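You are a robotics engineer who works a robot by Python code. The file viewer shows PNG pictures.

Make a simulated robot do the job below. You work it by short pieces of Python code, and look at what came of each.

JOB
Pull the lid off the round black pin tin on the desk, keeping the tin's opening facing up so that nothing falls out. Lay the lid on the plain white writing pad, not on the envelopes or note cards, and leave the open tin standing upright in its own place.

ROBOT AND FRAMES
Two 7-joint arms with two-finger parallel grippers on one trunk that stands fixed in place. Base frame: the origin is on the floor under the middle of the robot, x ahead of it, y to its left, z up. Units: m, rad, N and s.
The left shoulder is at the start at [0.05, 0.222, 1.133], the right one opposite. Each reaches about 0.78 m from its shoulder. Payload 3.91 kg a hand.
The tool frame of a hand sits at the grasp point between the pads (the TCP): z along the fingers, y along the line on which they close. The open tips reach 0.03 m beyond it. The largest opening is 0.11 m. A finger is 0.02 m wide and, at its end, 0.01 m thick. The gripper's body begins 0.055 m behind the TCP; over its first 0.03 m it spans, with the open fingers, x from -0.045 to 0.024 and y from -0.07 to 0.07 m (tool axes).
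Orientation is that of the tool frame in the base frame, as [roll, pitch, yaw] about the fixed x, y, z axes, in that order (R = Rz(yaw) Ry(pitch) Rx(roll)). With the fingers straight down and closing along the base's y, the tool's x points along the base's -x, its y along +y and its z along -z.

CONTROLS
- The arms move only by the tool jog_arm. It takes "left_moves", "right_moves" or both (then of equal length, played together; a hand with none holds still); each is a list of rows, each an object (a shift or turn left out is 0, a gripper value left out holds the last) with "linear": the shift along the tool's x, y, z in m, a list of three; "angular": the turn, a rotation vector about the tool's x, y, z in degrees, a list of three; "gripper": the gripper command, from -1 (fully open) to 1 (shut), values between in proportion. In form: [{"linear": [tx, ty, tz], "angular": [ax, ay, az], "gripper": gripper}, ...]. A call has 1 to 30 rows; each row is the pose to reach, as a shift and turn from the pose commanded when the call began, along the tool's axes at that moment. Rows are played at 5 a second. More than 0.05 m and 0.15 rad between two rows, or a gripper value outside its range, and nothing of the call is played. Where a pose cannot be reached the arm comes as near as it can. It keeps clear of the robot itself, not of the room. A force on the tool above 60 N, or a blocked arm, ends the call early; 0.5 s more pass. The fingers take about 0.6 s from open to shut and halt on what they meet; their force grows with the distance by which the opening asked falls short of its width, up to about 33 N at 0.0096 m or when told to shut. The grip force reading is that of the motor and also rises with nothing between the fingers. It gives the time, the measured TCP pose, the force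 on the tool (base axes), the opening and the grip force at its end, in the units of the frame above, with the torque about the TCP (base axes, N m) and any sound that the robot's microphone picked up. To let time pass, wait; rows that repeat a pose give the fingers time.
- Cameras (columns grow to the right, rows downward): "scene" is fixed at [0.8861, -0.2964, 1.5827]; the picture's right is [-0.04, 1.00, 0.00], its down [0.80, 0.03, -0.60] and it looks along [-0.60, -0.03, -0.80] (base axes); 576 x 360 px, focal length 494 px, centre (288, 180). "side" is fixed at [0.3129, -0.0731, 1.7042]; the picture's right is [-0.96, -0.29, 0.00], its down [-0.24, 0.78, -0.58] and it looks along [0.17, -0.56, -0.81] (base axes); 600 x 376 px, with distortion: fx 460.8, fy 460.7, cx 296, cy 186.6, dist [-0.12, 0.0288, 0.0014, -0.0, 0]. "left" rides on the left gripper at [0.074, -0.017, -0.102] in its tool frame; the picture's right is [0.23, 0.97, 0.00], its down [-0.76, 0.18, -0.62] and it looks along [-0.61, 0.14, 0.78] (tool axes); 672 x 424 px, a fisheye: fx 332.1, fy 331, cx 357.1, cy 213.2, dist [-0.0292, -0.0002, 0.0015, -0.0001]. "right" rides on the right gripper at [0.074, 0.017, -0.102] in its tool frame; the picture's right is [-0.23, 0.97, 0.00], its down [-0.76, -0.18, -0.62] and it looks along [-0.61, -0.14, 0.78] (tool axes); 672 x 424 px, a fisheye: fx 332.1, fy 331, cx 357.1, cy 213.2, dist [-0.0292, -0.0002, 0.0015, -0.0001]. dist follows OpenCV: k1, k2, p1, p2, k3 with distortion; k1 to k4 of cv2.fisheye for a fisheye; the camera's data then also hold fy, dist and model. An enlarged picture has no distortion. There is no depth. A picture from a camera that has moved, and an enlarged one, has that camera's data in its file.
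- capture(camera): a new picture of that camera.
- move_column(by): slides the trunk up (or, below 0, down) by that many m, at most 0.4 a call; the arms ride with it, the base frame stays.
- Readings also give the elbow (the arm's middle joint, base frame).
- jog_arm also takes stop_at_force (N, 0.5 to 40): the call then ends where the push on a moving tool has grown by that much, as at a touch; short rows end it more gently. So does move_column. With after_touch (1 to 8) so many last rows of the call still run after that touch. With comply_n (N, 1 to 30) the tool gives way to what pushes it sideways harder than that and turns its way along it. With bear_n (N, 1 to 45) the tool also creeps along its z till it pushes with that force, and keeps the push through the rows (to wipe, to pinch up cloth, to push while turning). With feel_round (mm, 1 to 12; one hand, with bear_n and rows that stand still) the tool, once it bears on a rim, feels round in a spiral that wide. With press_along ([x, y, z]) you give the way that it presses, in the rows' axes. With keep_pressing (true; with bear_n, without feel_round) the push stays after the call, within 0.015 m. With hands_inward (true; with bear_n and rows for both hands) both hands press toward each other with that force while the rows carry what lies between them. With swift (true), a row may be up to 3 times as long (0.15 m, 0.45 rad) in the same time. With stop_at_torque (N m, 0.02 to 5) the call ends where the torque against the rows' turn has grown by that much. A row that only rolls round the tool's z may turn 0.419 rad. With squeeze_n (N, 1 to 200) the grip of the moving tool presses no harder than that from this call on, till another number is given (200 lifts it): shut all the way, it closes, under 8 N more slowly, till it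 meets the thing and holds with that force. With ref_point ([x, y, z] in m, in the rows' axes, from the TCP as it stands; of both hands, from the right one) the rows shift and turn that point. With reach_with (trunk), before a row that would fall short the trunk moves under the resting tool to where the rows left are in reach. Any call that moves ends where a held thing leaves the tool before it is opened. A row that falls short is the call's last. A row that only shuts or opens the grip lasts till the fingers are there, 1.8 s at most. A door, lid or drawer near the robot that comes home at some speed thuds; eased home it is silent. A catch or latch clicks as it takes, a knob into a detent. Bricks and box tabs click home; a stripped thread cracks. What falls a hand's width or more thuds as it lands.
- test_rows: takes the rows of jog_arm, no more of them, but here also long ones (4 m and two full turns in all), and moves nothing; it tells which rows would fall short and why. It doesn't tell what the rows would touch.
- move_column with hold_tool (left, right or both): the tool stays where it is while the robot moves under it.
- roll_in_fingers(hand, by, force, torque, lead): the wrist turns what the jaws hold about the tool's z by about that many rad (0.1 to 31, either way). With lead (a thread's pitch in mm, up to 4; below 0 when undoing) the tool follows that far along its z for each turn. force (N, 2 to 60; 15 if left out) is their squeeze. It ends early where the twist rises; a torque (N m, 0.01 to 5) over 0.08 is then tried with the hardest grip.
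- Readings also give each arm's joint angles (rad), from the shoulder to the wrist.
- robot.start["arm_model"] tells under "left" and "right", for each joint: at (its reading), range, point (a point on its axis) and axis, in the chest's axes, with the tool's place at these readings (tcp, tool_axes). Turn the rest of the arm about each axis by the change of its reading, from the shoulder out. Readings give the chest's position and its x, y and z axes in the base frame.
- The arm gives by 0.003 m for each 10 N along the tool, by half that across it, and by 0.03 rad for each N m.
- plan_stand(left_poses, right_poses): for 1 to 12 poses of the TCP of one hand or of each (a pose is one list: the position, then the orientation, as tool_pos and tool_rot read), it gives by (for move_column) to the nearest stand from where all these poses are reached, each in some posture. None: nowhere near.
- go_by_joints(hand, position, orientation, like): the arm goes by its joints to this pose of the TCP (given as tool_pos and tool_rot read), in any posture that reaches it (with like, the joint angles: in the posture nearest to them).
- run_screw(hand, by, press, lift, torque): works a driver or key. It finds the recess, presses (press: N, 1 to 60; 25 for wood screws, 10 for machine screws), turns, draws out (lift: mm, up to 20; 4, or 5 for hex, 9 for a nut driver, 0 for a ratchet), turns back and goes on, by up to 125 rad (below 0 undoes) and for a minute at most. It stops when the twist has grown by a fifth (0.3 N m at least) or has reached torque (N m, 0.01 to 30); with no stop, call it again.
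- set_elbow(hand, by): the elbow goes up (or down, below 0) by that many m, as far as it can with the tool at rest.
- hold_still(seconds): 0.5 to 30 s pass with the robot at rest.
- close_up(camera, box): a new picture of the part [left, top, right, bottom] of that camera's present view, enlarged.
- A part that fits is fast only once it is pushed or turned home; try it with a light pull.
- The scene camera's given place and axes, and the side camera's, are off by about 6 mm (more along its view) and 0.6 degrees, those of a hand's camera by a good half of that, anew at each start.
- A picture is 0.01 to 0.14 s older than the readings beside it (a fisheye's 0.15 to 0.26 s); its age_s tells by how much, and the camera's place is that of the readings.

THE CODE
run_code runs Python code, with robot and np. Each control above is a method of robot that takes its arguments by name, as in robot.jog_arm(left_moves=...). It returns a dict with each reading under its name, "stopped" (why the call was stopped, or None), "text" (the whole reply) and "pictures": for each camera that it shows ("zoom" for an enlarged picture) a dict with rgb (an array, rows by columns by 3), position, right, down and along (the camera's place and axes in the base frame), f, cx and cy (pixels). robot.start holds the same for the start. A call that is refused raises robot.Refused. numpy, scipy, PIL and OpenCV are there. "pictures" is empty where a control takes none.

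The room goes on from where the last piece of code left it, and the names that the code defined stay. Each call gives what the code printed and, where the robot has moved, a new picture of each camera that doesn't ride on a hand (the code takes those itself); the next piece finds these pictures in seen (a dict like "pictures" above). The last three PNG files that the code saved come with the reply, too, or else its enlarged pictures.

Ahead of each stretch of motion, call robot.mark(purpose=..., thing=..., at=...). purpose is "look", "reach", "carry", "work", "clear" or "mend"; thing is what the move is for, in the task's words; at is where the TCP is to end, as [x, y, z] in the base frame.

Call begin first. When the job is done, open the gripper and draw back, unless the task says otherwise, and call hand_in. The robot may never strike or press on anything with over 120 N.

Request:
begin()

```text
The code runs in /workdir/runs/start0.
time: 0.0
left_tool_pos: [0.3417, -0.0051, 1.0675]
left_tool_rot: [3.141, -0.001, -3.141]
left_force: [0.3, 0.5, -0.9]
left_ft_torque: [0.0, -0.02, 0.02]
left_width: 0.11
left_finger_force: 0.1
left_joint angles: [1.848, 0.26, -1.442, 1.824, -1.258, 1.691, -1.541]
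left_elbow: [0.332, 0.2811, 1.2168]
right_tool_pos: [0.324, -0.3352, 1.0431]
right_tool_rot: [3.14, 0.0, -3.14]
right_force: [0.1, -0.4, 0.8]
right_ft_torque: [0.0, -0.01, 0.02]
right_width: 0.1103
right_finger_force: 0.1
right_joint angles: [-0.024, 2.299, 0.016, 2.159, 2.203, -1.182, 0.473]
right_elbow: [0.0754, -0.4408, 1.3305]
trunk travel left (down, up): [-0.375, 0.107]
chest position: [-0.0007, -0.0003, 1.1333]
chest axes: [[1.0, 0.0, 0.0], [0.0, 1.0, 0.0], [0.0, 0.0, 1.0]]
at 0 s; pictures: scene, side
```

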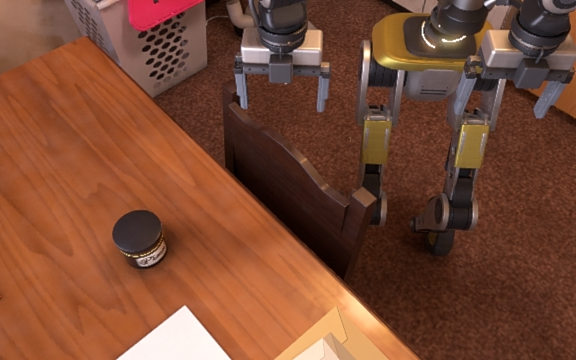

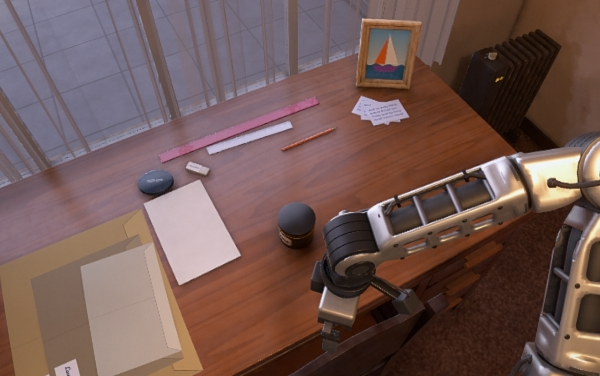

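```python
import numpy as np, cv2
from PIL import Image
st=robot.start
print(st.keys())
for k,v in st['pictures'].items():
    print(k,{a:(b if a!='rgb' else b.shape) for a,b in v.items()})
print(st['arm_model'])
z1=robot.close_up(camera='scene',box=[90,190,200,290])
z2=robot.close_up(camera='side',box=[255,185,340,265])
for z in (z1,z2):
    print({a:(b if a!='rgb' else b.shape) for a,b in z['pictures']['zoom'].items()})
Image.fromarray(z1['pictures']['zoom']['rgb']).save('z1.png')
Image.fromarray(z2['pictures']['zoom']['rgb']).save('z2.png')
```

```text
dict_keys(['stopped', 'text', 'time', 'left_tool_pos', 'left_tool_rot', 'left_force', 'left_ft_torque', 'left_width', 'left_finger_force', 'left_joint angles', 'left_elbow', 'right_tool_pos', 'right_tool_rot', 'right_force', 'right_ft_torque', 'right_width', 'right_finger_force', 'right_joint angles', 'right_elbow', 'trunk travel left (down, up)', 'chest position', 'chest axes', 'pictures', 'arm_model'])
scene {'position': array([ 0.8861, -0.2964,  1.5827]), 'right': array([-0.0433,  0.9991,  0.    ]), 'down': array([ 0.7993,  0.0346, -0.5999]), 'along': array([-0.5993, -0.026 , -0.8001]), 'f': 494.5, 'cx': 288.0, 'cy': 180.0, 'age_s': 0.113, 'rgb': (360, 576, 3)}
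right {'position': array([ 0.2488, -0.3163,  1.1442]), 'right': array([2.272e-01, 9.739e-01, 8.000e-04]), 'down': array([ 0.7619, -0.1782,  0.6227]), 'along': array([ 0.6066, -0.1409, -0.7824]), 'f': 332.1, 'cx': 357.1, 'cy': 213.2, 'fy': 331.0, 'dist': array([-0.0292, -0.0002,  0.0015, -0.0001]), 'model': 'fisheye', 'age_s': 0.231, 'rgb': (424, 672, 3)}
left {'position': array([ 0.2662, -0.0231,  1.1685]), 'right': array([-2.284e-01,  9.736e-01, -3.000e-04]), 'down': array([0.7612, 0.1787, 0.6234]), 'along': array([ 0.607 ,  0.1422, -0.7818]), 'f': 332.1, 'cx': 357.1, 'cy': 213.2, 'fy': 331.0, 'dist': array([-0.0292, -0.0002,  0.0015, -0.0001]), 'model': 'fisheye', 'age_s': 0.215, 'rgb': (424, 672, 3)}
side {'position': array([ 0.3129, -0.0731,  1.7042]), 'right': array([-0.9572, -0.2895,  0.    ]), 'down': array([-0.2353,  0.778 , -0.5826]), 'along': array([ 0.1687, -0.5576, -0.8128]), 'f': 460.8, 'cx': 296.0, 'cy': 186.6, 'fy': 460.7, 'dist': array([-0.12  ,  0.0288,  0.0014, -0.    ,  0.    ]), 'model': 'radial', 'age_s': 0.086, 'rgb': (376, 600, 3)}
{'left': {'at': [1.84865, 0.26075, -1.44234, 1.82422, -1.25856, 1.6914, -1.54113], 'range': [[-1.15192, 2.96706], [-0.40143, 2.56563], [-2.56563, 2.56563], [0.03491, 2.51327], [-2.86234, 2.86234], [-2.00713, 2.00713], [-3.00197, 3.00197]], 'point': [[0.05, 0.1578, 0.0], [0.05, 0.2222, 0.0], [0.133, 0.2453, 0.0237], [0.3307, 0.2798, 0.0827], [0.3471, 0.1885, 0.0999], [0.3414, -0.0058, 0.1236], [0.3414, -0.0058, 0.0686]], 'axis': [[0.0, -1.0, 0.0], [-0.2742, 0.0, 0.9617], [-0.9292, -0.2578, -0.265], [0.3037, -0.1237, -0.9447], [0.029, 0.9923, -0.1206], [0.9996, -0.0292, 0.0], [0.0, 0.0003, 1.0]], 'slides': [False, False, False, False, False, False, False], 'tcp': [0.3414, -0.0059, -0.0664], 'tool_axes': [[-1.0, -0.0004, 0.0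], [-0.0004, 1.0, -0.0003], [0.0, -0.0003, -1.0]]}, 'right': {'at': [-0.02391, 2.29842, 0.01484, 2.1581, 2.20243, -1.18176, 0.47351], 'range': [[-1.15192, 2.96706], [-0.40143, 2.56563], [-2.56563, 2.56563], [0.03491, 2.51327], [-2.86234, 2.86234], [-2.00713, 2.00713], [-3.00197, 3.00197]], 'point': [[0.05, -0.1578, 0.0], [0.05, -0.2222, 0.0], [0.0514, -0.2889, 0.0594], [0.0747, -0.4443, 0.1976], [0.162, -0.4177, 0.1736], [0.3232, -0.3351, 0.0994], [0.3233, -0.3351, 0.0444]], 'axis': [[0.0, -1.0, 0.0], [-0.9997, 0.0, 0.0239], [0.0159, -0.7468, 0.6649], [0.003, 0.665, 0.7469], [0.8235, 0.422, -0.3791], [0.4561, -0.8899, -0.0001], [0.0002, 0.0002, -1.0]], 'slides': [False, False, False, False, False, False, False], 'tcp': [0.3233, -0.335, -0.0906], 'tool_axes': [[-1.0, -0.0001, -0.0002], [-0.0001, 1.0, 0.0002], [0.0002, 0.0002, -1.0]]}}
{'position': array([ 0.8861, -0.2964,  1.5827]), 'right': array([-0.0433,  0.9991,  0.    ]), 'down': array([ 0.7993,  0.0346, -0.5999]), 'along': array([-0.5993, -0.026 , -0.8001]), 'f': 1780.4, 'cx': 802.8, 'cy': -36.0, 'age_s': 0.113, 'rgb': (360, 576, 3)}
{'position': array([ 0.3129, -0.0731,  1.7042]), 'right': array([-0.9572, -0.2895,  0.    ]), 'down': array([-0.2353,  0.778 , -0.5826]), 'along': array([ 0.1687, -0.5576, -0.8128]), 'f': 2160.2, 'cx': 293.0, 'cy': 7.2, 'age_s': 0.086, 'rgb': (377, 600, 3)}
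at 0 s; pictures: z1.png, z2.png
```

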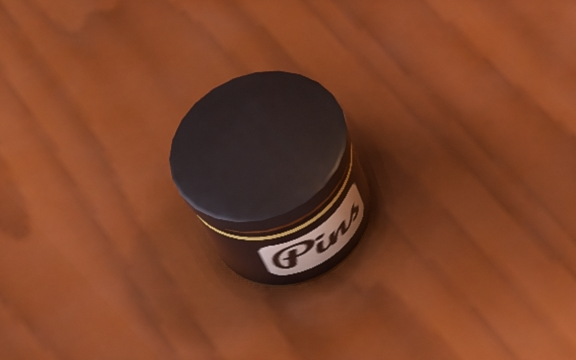

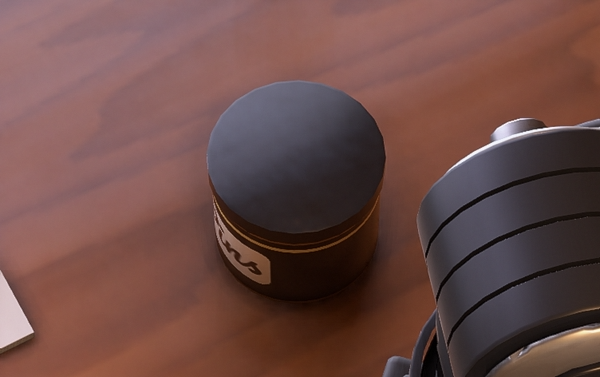

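```python
P=st['pictures']
for k in ('left','right'):
    Image.fromarray(robot.capture(camera=k)['pictures'][k]['rgb']).save(k+'.png')
Image.fromarray(P['side']['rgb']).resize((1800,1128),Image.LANCZOS).save('side.png')
def ray(c,u,v):
    fx=c['f']; fy=c.get('fy',fx)
    K=np.array([[fx,0,c['cx']],[0,fy,c['cy']],[0,0,1.]])
    p=np.array([[[u,v]]],float)
    if c.get('model')=='fisheye':
        x,y=cv2.fisheye.undistortPoints(p,K,np.array(c['dist'],float))[0,0]
    elif 'dist' in c:
        x,y=cv2.undistortPoints(p,K,np.array(c['dist'],float))[0,0]
    else:
        x,y=(u-c['cx'])/fx,(v-c['cy'])/fy
    d=x*np.array(c['right'])+y*np.array(c['down'])+np.array(c['along'])
    return np.array(c['position']),d/np.linalg.norm(d)
def proj(c,X):
    X=np.atleast_2d(X)-np.array(c['position'])
    Xc=np.stack([X@np.array(c['right']),X@np.array(c['down']),X@np.array(c['along'])],1)
    fx=c['f']; fy=c.get('fy',fx)
    K=np.array([[fx,0,c['cx']],[0,fy,c['cy']],[0,0,1.]])
    if c.get('model')=='fisheye':
        return cv2.fisheye.projectPoints(Xc[None],np.zeros(3),np.zeros(3),K,np.array(c['dist'],float))[0][0]
    return cv2.projectPoints(Xc,np.zeros(3),np.zeros(3),K,np.array(c.get('dist',np.zeros(5)),float))[0][:,0]
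def tri(rs):
    A=np.zeros((3,3));b=np.zeros(3)
    for o,d in rs:
        M=np.eye(3)-np.outer(d,d);A+=M;b+=M@o
    X=np.linalg.solve(A,b)
    return X,[np.linalg.norm(np.cross(X-o,d)) for o,d in rs]
def onz(r,z):
    o,d=r; return o+d*(z-o[2])/d[2]
Z1=z1['pictures']['zoom'];Z2=z2['pictures']['zoom']
print(tri([ray(Z1,259,146),ray(Z2,296,156)]))
for sp in [(240.5,256),(180,285),(201,180),(144,203)]:
    print(sp,tri([ray(P['scene'],185,306),ray(P['side'],*sp)]))
```

```text
(array([ 0.46261809, -0.57184505,  0.85986808]), [np.float64(0.0005150828880937827), np.float64(0.0005150828880933051)])
(240.5, 256) (array([ 0.56506957, -0.48345005,  0.79137898]), [np.float64(2.601518490485326e-05), np.float64(2.6015184904975883e-05)])
(180, 285) (array([ 0.62201858, -0.40137395,  0.90016735]), [np.float64(0.0553362564550336), np.float64(0.05533625645503347)])
(201, 180) (array([ 0.63700359, -0.46538013,  1.01904339]), [np.float64(0.038262224339424396), np.float64(0.03826222433942451)])
(144, 203) (array([ 0.67950083, -0.41154351,  1.06675922]), [np.float64(0.006927249373431722), np.float64(0.0069272493734317195)])
at 0 s; pictures: left.png, right.png, side.png
```

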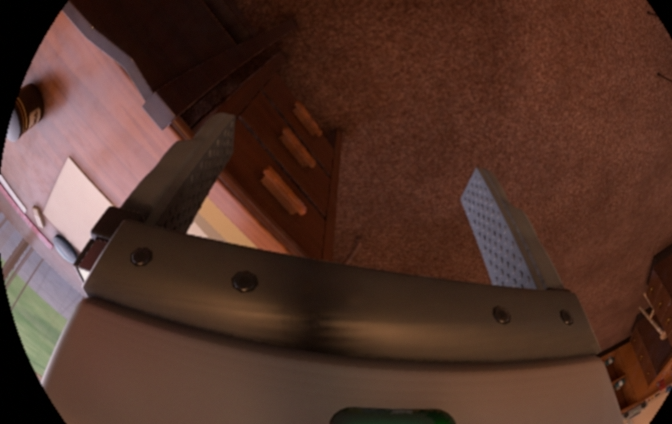

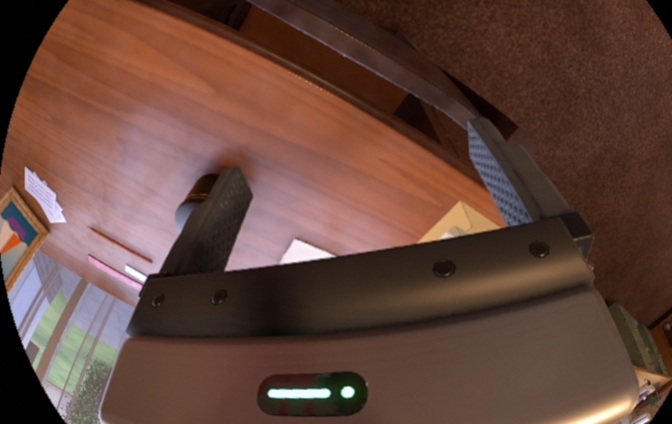

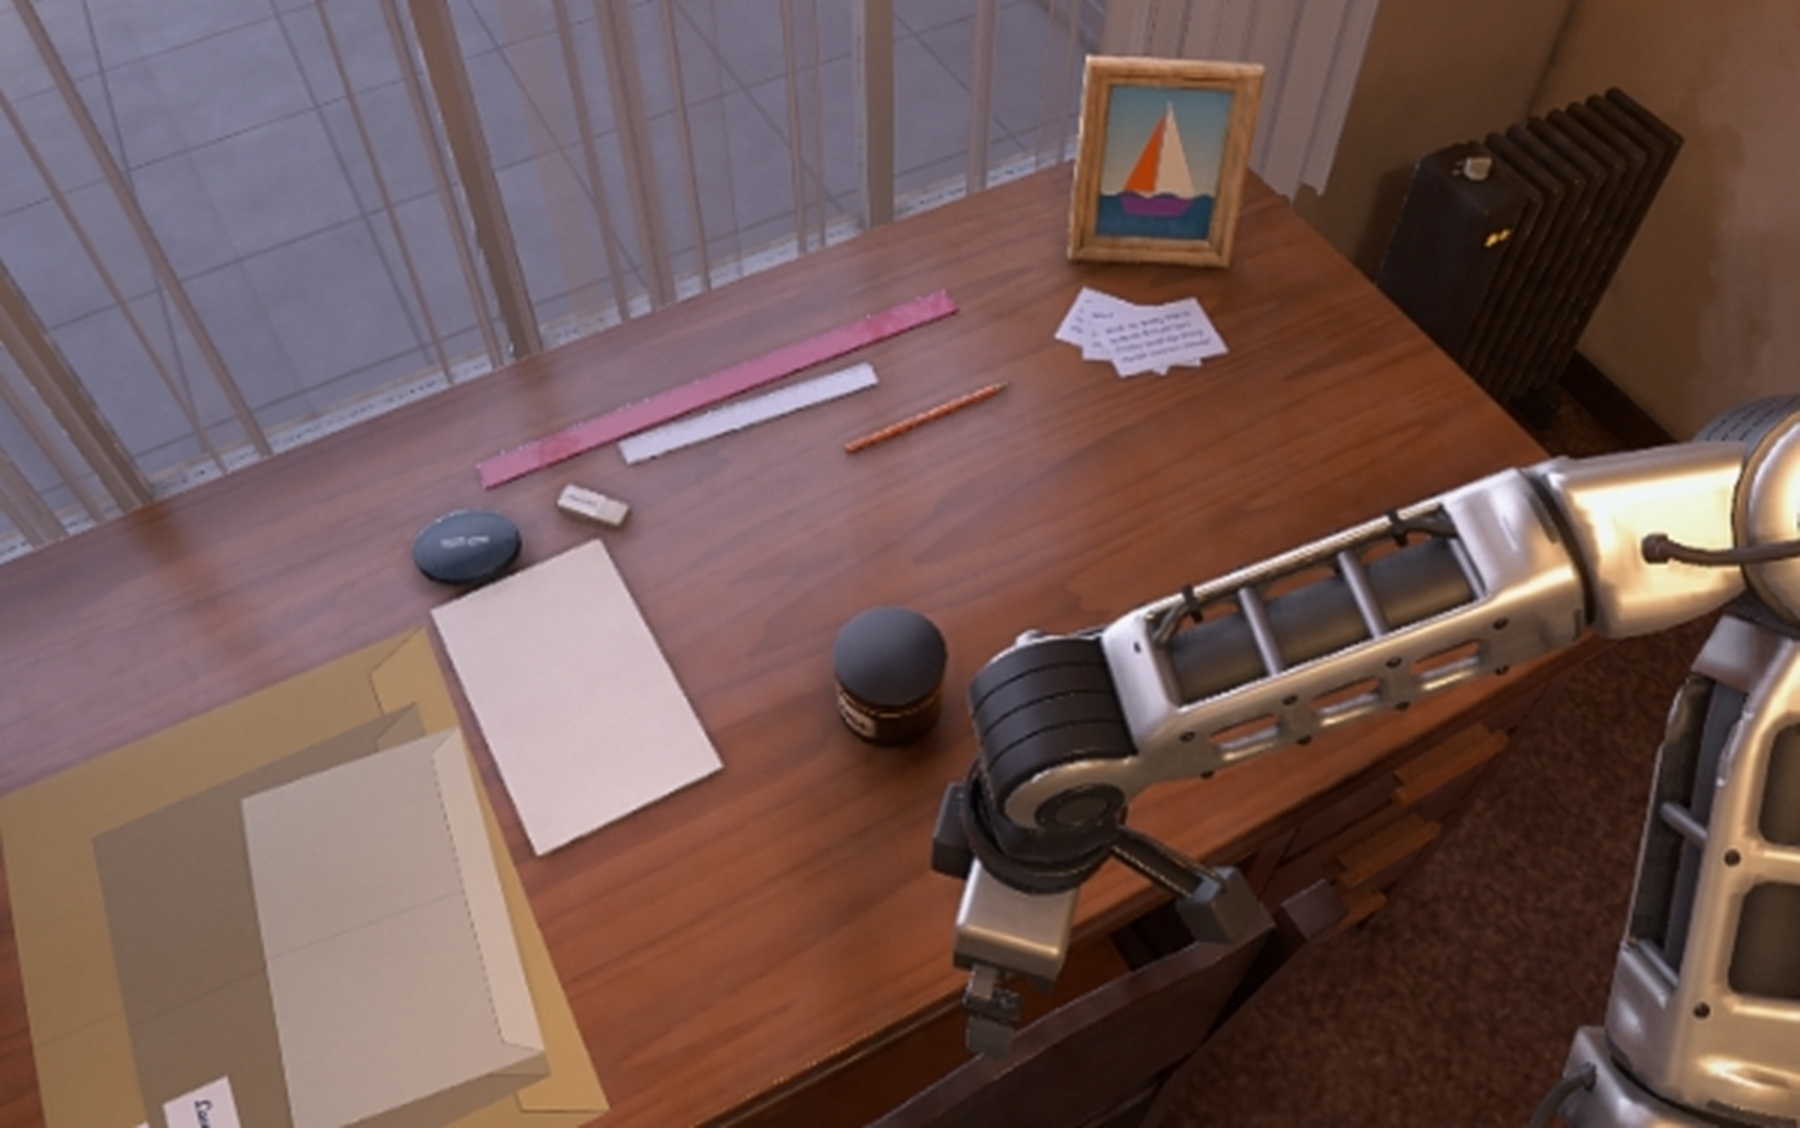

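```python
from scipy.optimize import least_squares
from scipy.spatial.transform import Rotation as Rot
za=robot.close_up(camera='scene',box=[105,205,175,272])['pictures']['zoom']
zb=robot.close_up(camera='side',box=[268,197,326,255])['pictures']['zoom']
def show(c,name,s=2,g=0.6):
    im=(255*(c['rgb']/255.)**g).astype(np.uint8)
    Image.fromarray(im).resize((im.shape[1]*s,im.shape[0]*s),Image.BICUBIC).save(name)
show(za,'za.png');show(zb,'zb.png')
show(P['scene'],'scene.png',3,0.7)
for n,p in dict(a=(240.5,256),b=(180,285),c=(144,203),d=(201,180)).items():
    print('pad',n,onz(ray(P['side'],*p),0.791).round(3))
for p in [(85,37),(225,168),(345,282),(420,360)]:
    print('edge',onz(ray(P['scene'],*p),0.785).round(3))
print(za['f'],zb['f'])
```

```text
pad a [ 0.565 -0.484  0.791]
pad b [ 0.665 -0.38   0.791]
pad c [ 0.839 -0.547  0.791]
pad d [ 0.733 -0.651  0.791]
edge [-0.148 -0.864  0.785]
edge [ 0.263 -0.453  0.785]
edge [ 0.507 -0.213  0.785]
edge [ 0.636 -0.098  0.785]
2657.3 2980.9
at 0 s; pictures: za.png, zb.png, scene.png
```

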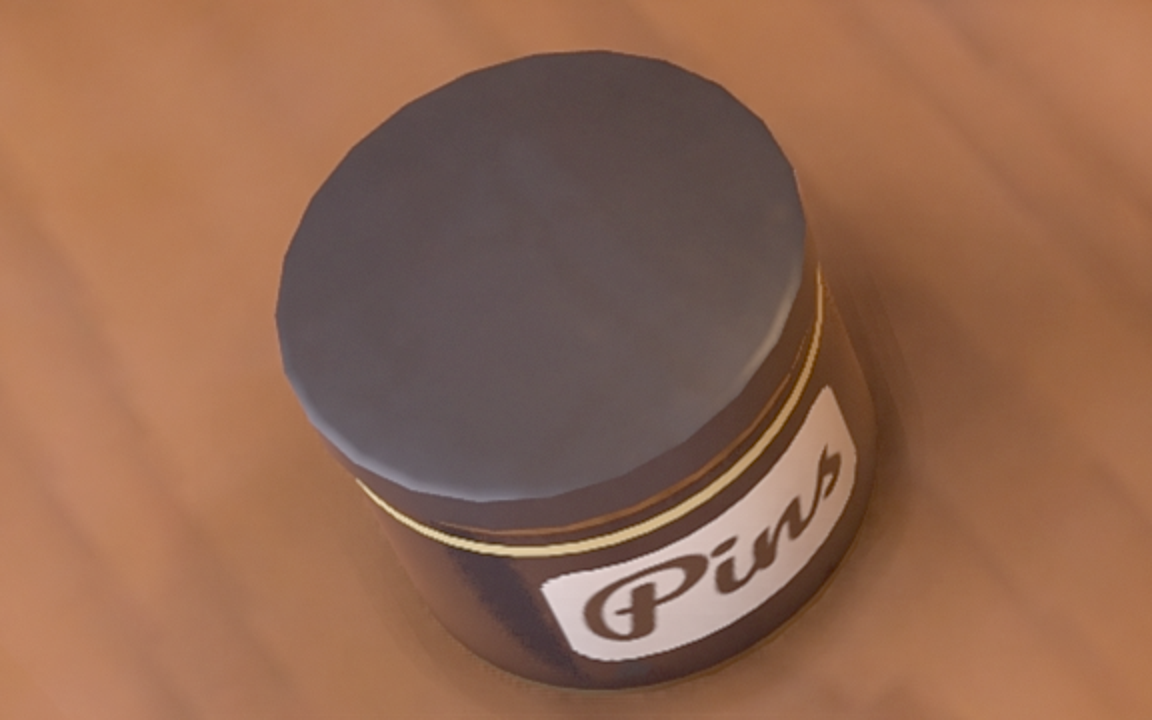

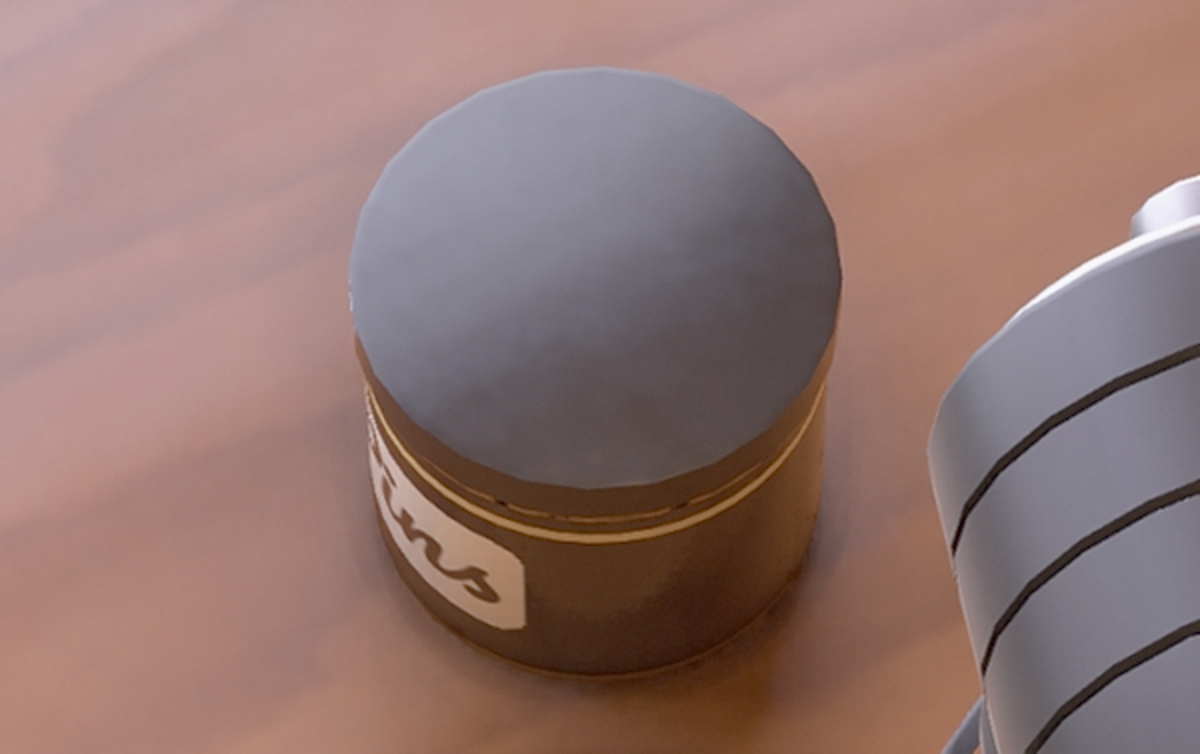

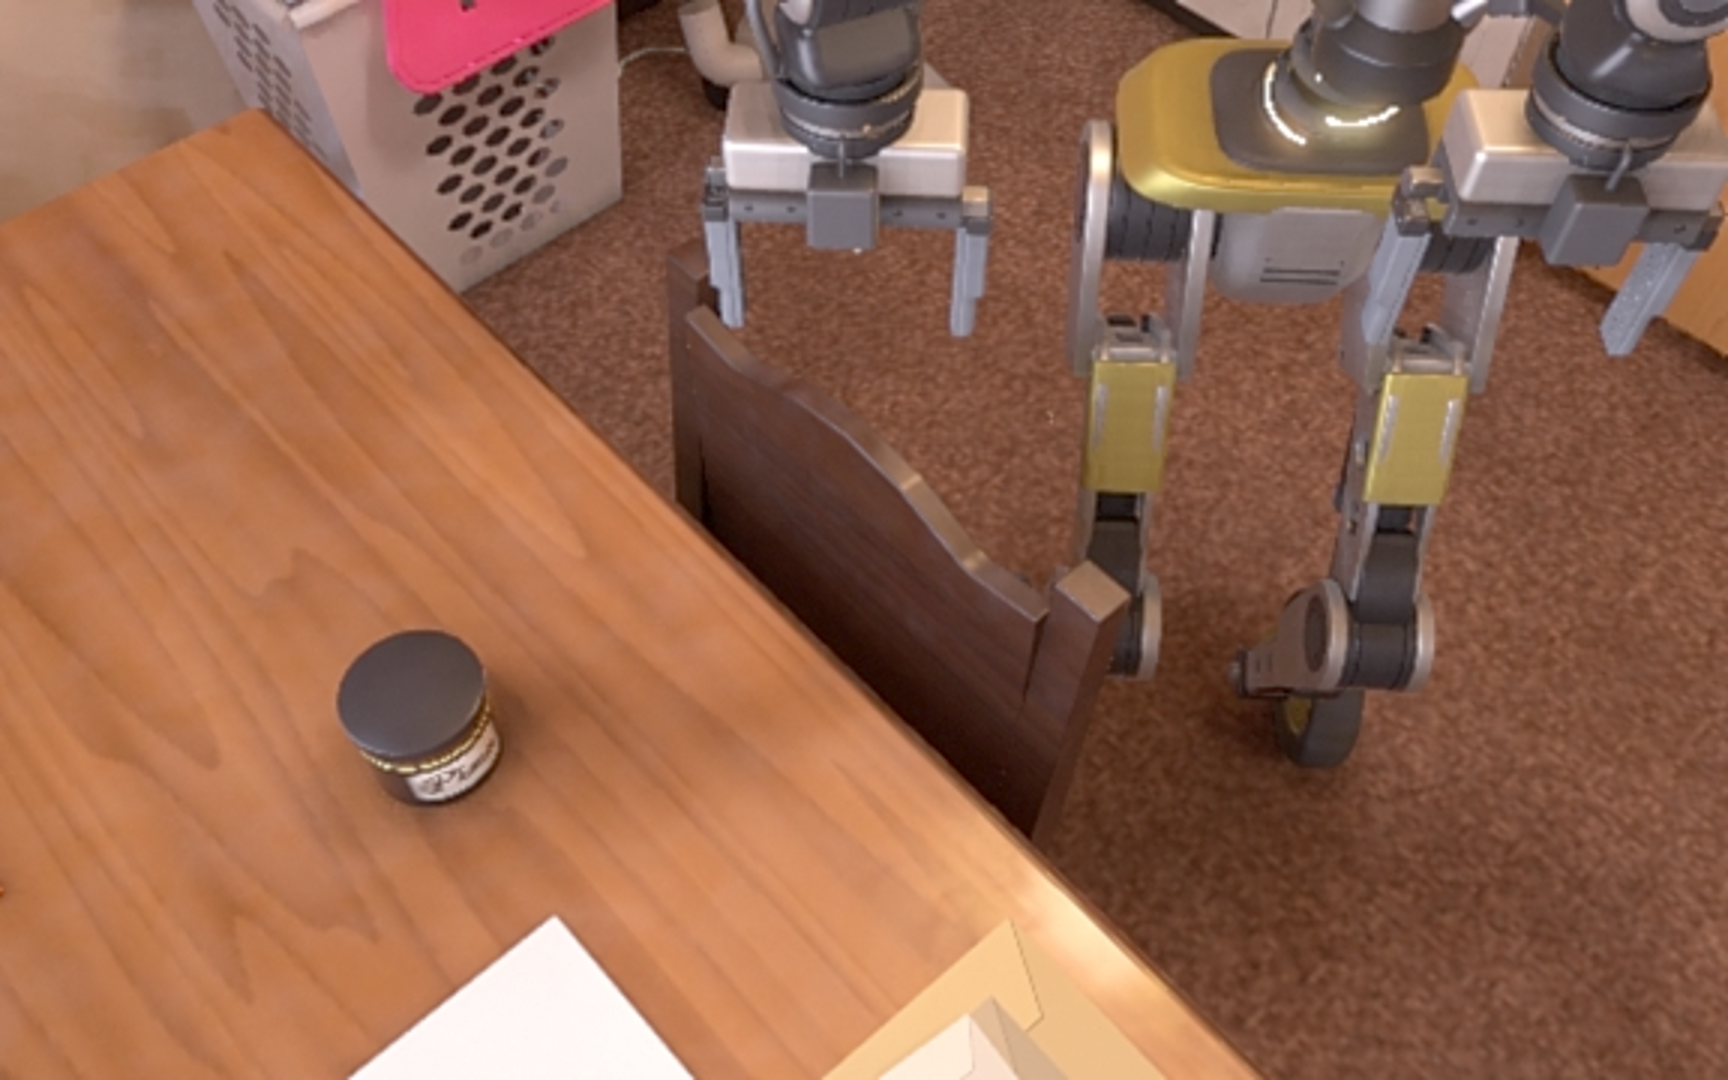

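```python
A_top=np.array([(276,316),(287,256),(325,185),(400,112),(470,72),(600,50),(670,63),(730,93),(770,130),(795,175),(807,230),(778,335),(700,432),(600,484),(490,501),(420,492),(355,463),(305,410),(283,370)])/2
A_or=np.array([(470,528),(540,533),(600,520),(660,497),(720,458),(770,405)])/2
A_gold=np.array([(365,490),(420,530),(480,548),(540,552),(620,538),(700,497),(770,435),(812,350),(820,290)])/2
A_base=np.array([(440,630),(500,668),(600,689),(680,677),(760,640),(830,570),(868,490)])/2
B_top=np.array([(349,280),(362,215),(400,150),(470,95),(540,72),(600,67),(660,75),(720,97),(780,140),(820,195),(842,270),(830,345),(790,410),(720,462),(660,482),(590,489),(520,477),(460,452),(410,415),(370,360)])/2
B_or=np.array([(440,473),(500,502),(580,520),(660,513),(720,489),(780,446)])/2
B_gold=np.array([(380,420),(430,482),(500,521),(580,538),(660,531),(730,502),(790,452),(815,410)])/2
B_base=np.array([(430,612),(490,652),(560,675),(620,678),(690,660),(760,615),(805,555)])/2
def circ_res(c,pts,cx,cy,z,r):
    X=np.array([onz(ray(c,*p),z) for p in pts])
    return np.hypot(X[:,0]-cx,X[:,1]-cy)-r
def f(x):
    return np.r_[circ_res(za,A_top,*x),circ_res(zb,B_top,*x)]
s=least_squares(f,[0.463,-0.572,0.86,0.04]);print('top',s.x,np.std(s.fun))
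for c,pts in ((za,A_top),(zb,B_top)):
    s1=least_squares(lambda x:circ_res(c,pts,x[0],x[1],s.x[2],x[2]),[0.463,-0.572,0.04]);print(s1.x,np.std(s1.fun))
    for n,q in (('or',A_or if c is za else B_or),('gold',A_gold if c is za else B_gold),('base',A_base if c is za else B_base)):
        s2=least_squares(lambda x:circ_res(c,q,s1.x[0],s1.x[1],x[0],x[1]),[0.83,0.04]);print('  ',n,s2.x,np.std(s2.fun))
# chair
print('post R',tri([ray(P['scene'],690/3,255/3),ray(P['side'],1315/3,905/3)]))
print('post R2',tri([ray(P['scene'],703/3,318/3),ray(P['side'],1255/3,940/3)]))
print('post L',tri([ray(P['scene'],1092/3,590/3),ray(P['left'],153,108)]))
# fingertips seen by scene
def TR(r,h): return np.array(r[h+'_tool_pos']),Rot.from_euler('xyz',r[h+'_tool_rot']).as_matrix()
for h in ('right','left'):
    p,R=TR(st,h)
    for sy in (-1,1):
        print(h,sy,proj(P['scene'],p+R@[0,sy*0.06,0.03])*3, proj(P['side'],p+R@[0,sy*0.06,0.03])*3)
zc=robot.close_up(camera='scene',box=[220,40,350,120])['pictures']['zoom']
zd=robot.close_up(camera='side',box=[300,280,400,360])['pictures']['zoom']
def drawhand(c,p,R,w,name,s=2,g=0.7,extra=None):
    im=(255*(c['rgb']/255.)**g).astype(np.uint8)
    im=cv2.resize(im,None,fx=s,fy=s,interpolation=cv2.INTER_CUBIC)
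    for sy in (-1,1):
        for (a,b) in (((-.01,0,.03),(.01,0,.03)),((-.01,.01,.03),(.01,.01,.03)),((-.01,0,.03),(-.01,0,-.03)),((.01,0,.03),(.01,0,-.03)),((-.01,0,.03),(-.01,.01,.03)),((.01,0,.03),(.01,.01,.03))):
            q=[p+R@[u[0],sy*(w/2+u[1]),u[2]] for u in (a,b)]
            uv=(proj(c,q)+0.0)*s
            cv2.line(im,tuple(np.round(uv[0]).astype(int)),tuple(np.round(uv[1]).astype(int)),(0,255,0),1)
    if extra is not None:
        for u in proj(c,extra)*s: cv2.circle(im,tuple(np.round(u).astype(int)),1,(255,0,0),-1)
    Image.fromarray(im).save(name)
p,R=TR(st,'right')
drawhand(zc,p,R,0.11,'zc.png');drawhand(zd,p,R,0.11,'zd.png');drawhand(P['right'],p,R,0.11,'r.png')
```

```text
top [ 0.46250749 -0.57169586  0.86118859  0.0409953 ] 0.0005058947379632652
[ 0.46276814 -0.57104797  0.04114272] 0.00023177118397827996
   or [0.84832378 0.03960519] 0.0001238846535997689
   gold [0.8419344  0.03951852] 0.00019469922342400347
   base [0.79553636 0.0396973 ] 0.00038305085418262807
[ 0.46232325 -0.57223023  0.04088571] 0.00020253044600822403
   or [0.84965342 0.04024138] 0.00018677444147531758
   gold [0.84275789 0.03984677] 0.00012244697032595924
   base [0.7934165  0.03934255] 0.00023230627448776452
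post R (array([ 0.15494484, -0.44344937,  0.91352698]), [np.float64(0.0006762317194927849), np.float64(0.0006762317194930294)])
post R2 (array([ 0.18006259, -0.43127286,  0.87803355]), [np.float64(0.0037764229285646165), np.float64(0.0037764229285648467)])
post L (array([ 0.39719147, -0.19294886,  0.89588619]), [np.float64(0.005692187050103246), np.float64(0.005692187050103165)])
right -1 [[725.33359207 333.16807071]] [[1040.60085294  836.31331944]]
right 1 [[949.35695854 339.61922301]] [[ 984.62682611 1049.10948909]]
left -1 [[1363.44270104  343.80895173]] [[ 815.7702876  1497.84098034]]
left 1 [[1601.61845058  350.97298826]] [[ 717.31540011 1833.72562098]]
at 0 s; pictures: zc.png, zd.png, r.png
```

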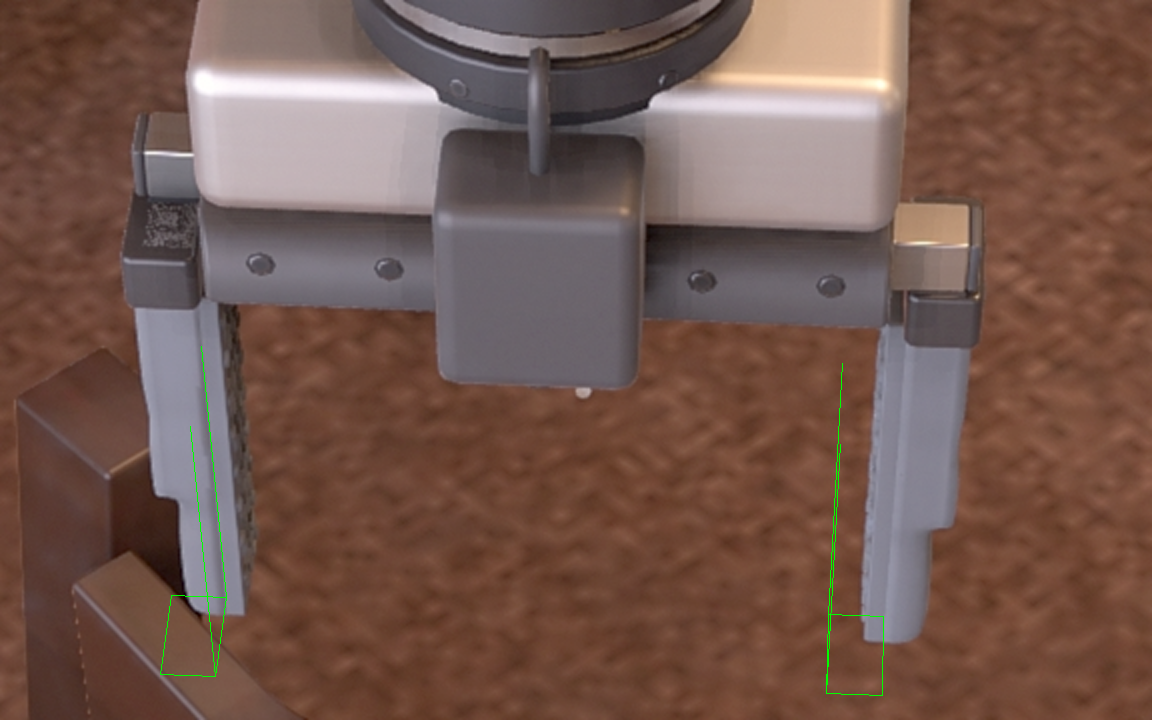

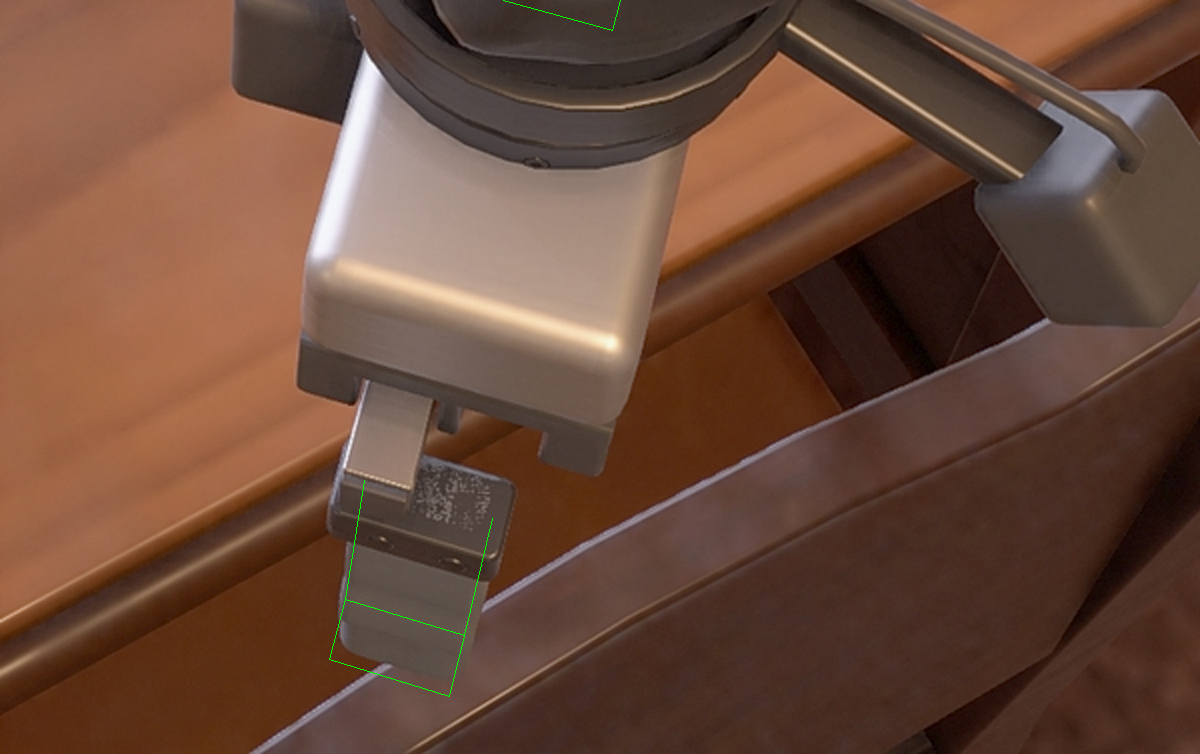

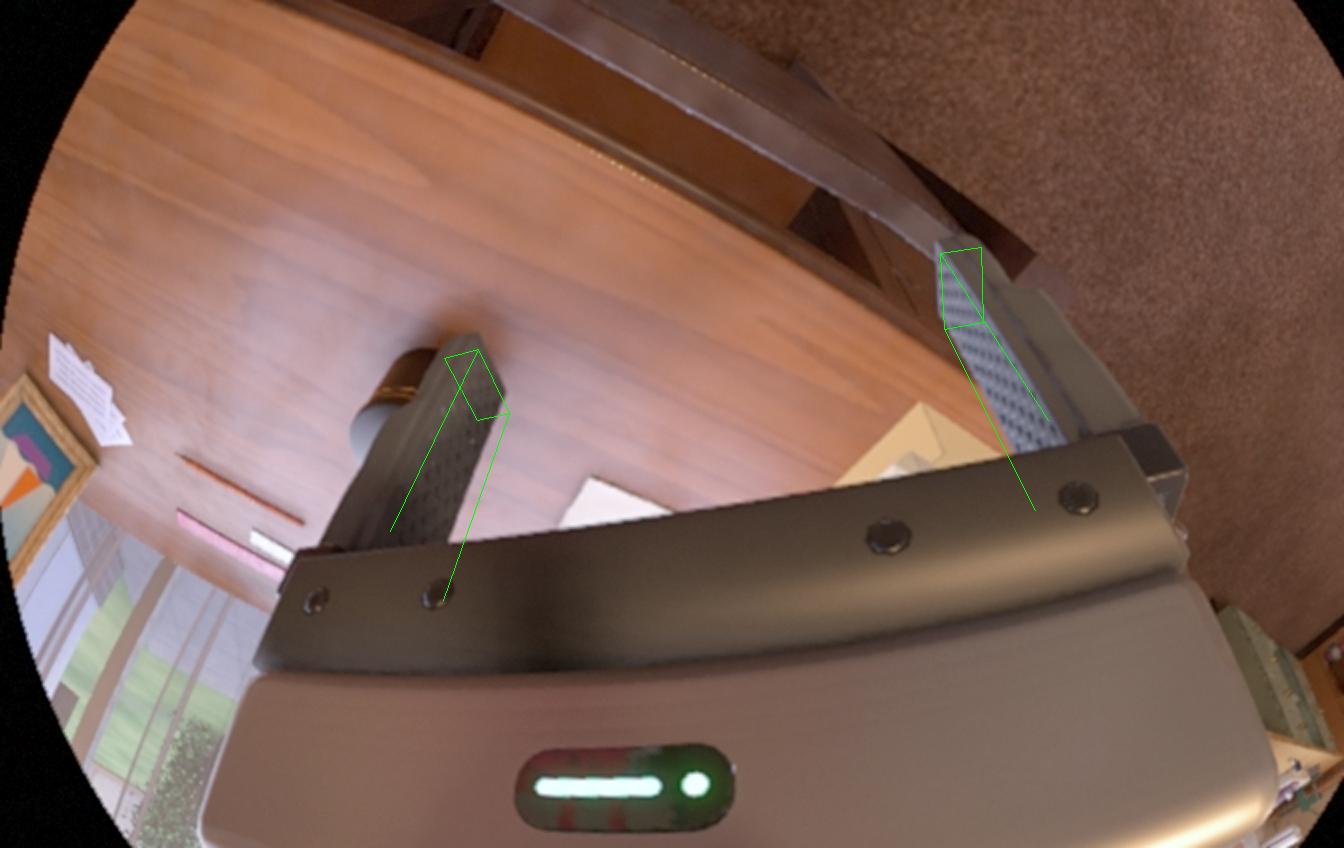

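```python
from scipy.spatial.transform import Slerp
D=np.pi/180
def ori(a,th,flip=False):
    u=np.array([np.cos(a*D),np.sin(a*D),0]);Z=np.array([0,0,1.])
    z=np.sin(th*D)*u-np.cos(th*D)*Z; x=-np.cos(th*D)*u-np.sin(th*D)*Z
    if flip: x=-x
    return np.stack([x,np.cross(z,x),z],1)
def row(p0,R0,p,R,g=None):
    r={'linear':[float(v) for v in R0.T@(np.array(p)-p0)],'angular':[float(v) for v in Rot.from_matrix(R0.T@R).as_rotvec()/D]}
    if g is not None: r['gripper']=float(g)
    return r
cmd={h:TR(st,h) for h in ('left','right')}
def rpy(R): return list(Rot.from_matrix(R).as_euler('xyz'))
def tcp_for(c,a,th,depth=0.0115,d=0.003):
    # c: centre of the lid's top; lowest fingertip corner 'depth' under it and d short of the centre
    R=ori(a,th);u=np.array([np.cos(a*D),np.sin(a*D),0])
    return np.array(c)-d*u-[0,0,depth]-R@[0.01,0,0.03],R
tin=np.array([0.4625,-0.5717,0.861])
for th in (25,30,35):
    g=tcp_for(tin,-38,th); q=tcp_for([0.665,-0.48,0.81],-23,th)
    r=robot.test_rows(right_moves=[row(*cmd['right'],g[0]+[0,0,0.08],g[1]),row(*cmd['right'],*g),row(*cmd['right'],q[0]+[0,0,0.08],q[1]),row(*cmd['right'],*q)])
    print(th,g[0].round(3),q[0].round(3),r['text'])
for pos in ([0.50,-0.31,1.0],[0.52,-0.33,0.98],[0.48,-0.28,1.02]):
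  for a in (-60,-80):
    for th,fl in ((90,True),(80,True),(90,False),(75,False)):
        r=robot.test_rows(left_moves=[row(*cmd['left'],pos,ori(a,th,fl))])
        print(pos,a,th,fl,r['text'][:200])
```

```text
25 [ 0.457 -0.568  0.881] [ 0.659 -0.477  0.83 ] right hand would fall short: row 3, 4 (row 3: joint 1, 2 at its end (1 is at the shoulder); short by 0.071 m and 0.087 rad; the last pose is in reach with the trunk moved by -0.05 m; with reach_with the robot looks for a place from which the rows are in reach)
30 [ 0.455 -0.566  0.88 ] [ 0.656 -0.476  0.829] right hand would fall short: row 3, 4 (row 3: joint 1, 2 at its end (1 is at the shoulder); short by 0.05 m and 0.052 rad; another posture of the arm reaches the last pose; with reach_with the robot looks for a place from which the rows are in reach)
35 [ 0.453 -0.564  0.88 ] [ 0.654 -0.475  0.829] every row is in reach
[0.5, -0.31, 1.0] -60 90 True every row is in reach
[0.5, -0.31, 1.0] -60 80 True every row is in reach
[0.5, -0.31, 1.0] -60 90 False left hand would fall short: row 1 (row 1: joint 5 at its end (1 is at the shoulder); short by 0.075 m and 0.384 rad; another posture of the arm reaches the last pose; with reach_with the robot looks f
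[0.5, -0.31, 1.0] -60 75 False every row is in reach
[0.5, -0.31, 1.0] -80 90 True every row is in reach
[0.5, -0.31, 1.0] -80 80 True every row is in reach
[0.5, -0.31, 1.0] -80 90 False every row is in reach
[0.5, -0.31, 1.0] -80 75 False every row is in reach
[0.52, -0.33, 0.98] -60 90 True every row is in reach
[0.52, -0.33, 0.98] -60 80 True every row is in reach
[0.52, -0.33, 0.98] -60 90 False left hand would fall short: row 1 (row 1: joint 5 at its end (1 is at the shoulder); short by 0.084 m and 0.401 rad; the last pose is in reach with the trunk moved by -0.1 m; with reach_with the robot
[0.52, -0.33, 0.98] -60 75 False every row is in reach
[0.52, -0.33, 0.98] -80 90 True left hand would fall short: row 1 (row 1: joint 2 at its end (1 is at the shoulder); short by 0.017 m and 0.087 rad; the last pose is in reach with the trunk moved by -0.1 m; with reach_with the robot
[0.52, -0.33, 0.98] -80 80 True left hand would fall short: row 1 (row 1: joint 2 at its end (1 is at the shoulder); short by 0.015 m and 0.087 rad; the last pose is in reach with the trunk moved by -0.1 m; with reach_with the robot
[0.52, -0.33, 0.98] -80 90 False left hand would fall short: row 1 (row 1: joint 2, 5 at its end (1 is at the shoulder); short by 0.01 m and 0.052 rad; the last pose is in reach with the trunk moved by -0.1 m; with reach_with the rob
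[0.52, -0.33, 0.98] -80 75 False left hand would fall short: row 1 (row 1: joint 2, 5 at its end (1 is at the shoulder); short by 0.015 m and 0.07 rad; no clear posture reaches the last pose from here; with reach_with the robot looks
[0.48, -0.28, 1.02] -60 90 True every row is in reach
[0.48, -0.28, 1.02] -60 80 True every row is in reach
[0.48, -0.28, 1.02] -60 90 False left hand would fall short: row 1 (row 1: joint 5 at its end (1 is at the shoulder); short by 0.064 m and 0.367 rad; another posture of the arm reaches the last pose; with reach_with the robot looks f
[0.48, -0.28, 1.02] -60 75 False every row is in reach
[0.48, -0.28, 1.02] -80 90 True every row is in reach
[0.48, -0.28, 1.02] -80 80 True every row is in reach
[0.48, -0.28, 1.02] -80 90 False every row is in reach
[0.48, -0.28, 1.02] -80 75 False every row is in reach
at 0 s; pictures: scene, side
```

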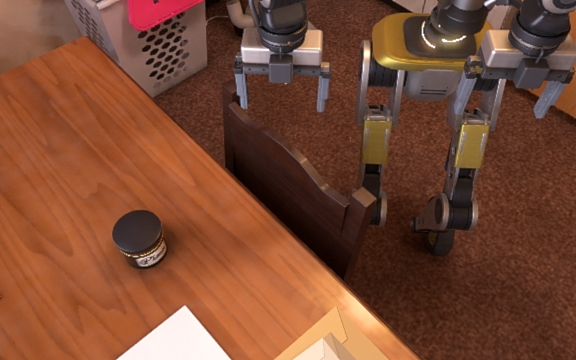

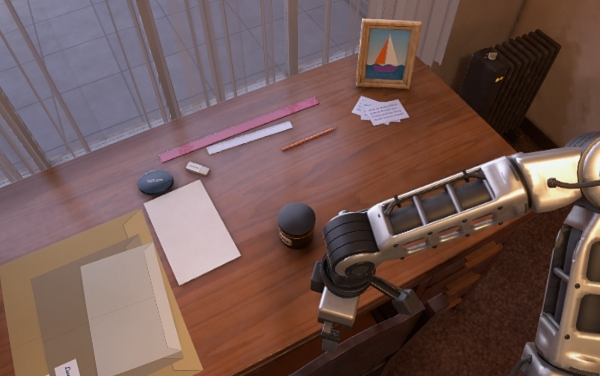

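```python
def ease(t): return t*t*(3-2*t)
def bez(pts,t):
    pts=[np.array(p,float) for p in pts]
    while len(pts)>1: pts=[(1-t)*a+t*b for a,b in zip(pts[:-1],pts[1:])]
    return pts[0]
def path(p0,R0,ctrl,R1,n,rspan=(0,1)):
    pts=[p0]+list(ctrl); ts=np.linspace(0,1,300); C=np.array([bez(pts,t) for t in ts])
    L=np.r_[0,np.cumsum(np.linalg.norm(np.diff(C,axis=0),axis=1))]
    sl=Slerp([0,1],Rot.from_matrix([R0,R1])); out=[]
    for i in range(1,n+1):
        s=ease(i/n); p=np.array([np.interp(s*L[-1],L,C[:,k]) for k in range(3)]) if L[-1]>1e-9 else np.array(p0)
        sr=ease(np.clip((i/n-rspan[0])/(rspan[1]-rspan[0]),0,1))
        out.append((p,sl(sr).as_matrix()))
    return out
def rows_of(h,poses,gs=None):
    p0,R0=cmd[h]
    return [row(p0,R0,p,R,None if gs is None else gs[i]) for i,(p,R) in enumerate(poses)]
def steps(h,poses):
    a=[cmd[h]]+list(poses)
    return max(np.linalg.norm(x[0]-y[0]) for x,y in zip(a[:-1],a[1:])),max(Rot.from_matrix(x[1].T@y[1]).magnitude() for x,y in zip(a[:-1],a[1:]))
last=st
def go(right=None,left=None,gr=None,gl=None,test=False,**kw):
    global last
    a={}
    if right is not None: a['right_moves']=rows_of('right',right,gr)
    if left is not None: a['left_moves']=rows_of('left',left,gl)
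    if test:
        print('steps',[(h,np.round(steps(h,p),3)) for h,p in (('right',right),('left',left)) if p is not None])
        r=robot.test_rows(**a);print(r['text']);return r
    r=robot.jog_arm(**a,**kw);last=r
    for h,p in (('right',right),('left',left)):
        if p is not None:
            cmd[h]=p[-1] if r['stopped'] is None else TR(r,h)
    print(r['text']);return r
A0,TH=-38,35
pg,Rg=tcp_for(tin,A0,TH)
pre=pg-0.06*Rg[:,2]
pp=path(*cmd['right'],[cmd['right'][0]+[0.04,-0.11,0.0],pre-0.06*Rg[:,2],pre],Rg,13)
t=go(right=pp,test=True)
if 'every row' in t['text']:
    robot.mark(purpose='reach',thing='lid of the black pin tin',at=[float(v) for v in pg])
    r=go(right=pp)
    c1=robot.capture(camera='right')['pictures']['right']
    ang=np.linspace(0,2*np.pi,60)
    def ring(c,r,dz=0): return np.array(c)+np.c_[r*np.cos(ang),r*np.sin(ang),dz+0*ang]
    drawhand(c1,*TR(r,'right'),0.11,'c1.png',extra=ring(tin,0.041))
```

```text
steps [('right', array([0.031, 0.103]))]
every row is in reach
time: 3.0
left_tool_pos: [0.3418, -0.005, 1.0674]
left_tool_rot: [3.141, -0.001, -3.141]
left_force: [-0.2, -0.4, 0.0]
left_ft_torque: [0.01, 0.01, -0.02]
left_width: 0.11
left_finger_force: 0.0
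left_joint angles: [1.848, 0.26, -1.442, 1.824, -1.258, 1.691, -1.541]
left_elbow: [0.332, 0.2811, 1.2168]
right_tool_pos: [0.425, -0.5425, 0.9291]
right_tool_rot: [3.14, 0.612, 2.479]
right_force: [0.9, -0.3, -0.1]
right_ft_torque: [0.03, -0.02, -0.02]
right_width: 0.1103
right_finger_force: 0.0
right_joint angles: [-0.3, 2.072, -0.293, 1.836, 1.157, -0.592, 1.412]
right_elbow: [0.1079, -0.4869, 1.2586]
right joints allow a turn about the tool's z of: [1.745, -5.411]
trunk travel left (down, up): [-0.375, 0.107]
chest position: [-0.0006, -0.0003, 1.1332]
chest axes: [[1.0, 0.0, -0.0001], [0.0, 1.0, 0.0], [0.0001, 0.0, 1.0]]
at 3 s; pictures: scene, side, c1.png
```

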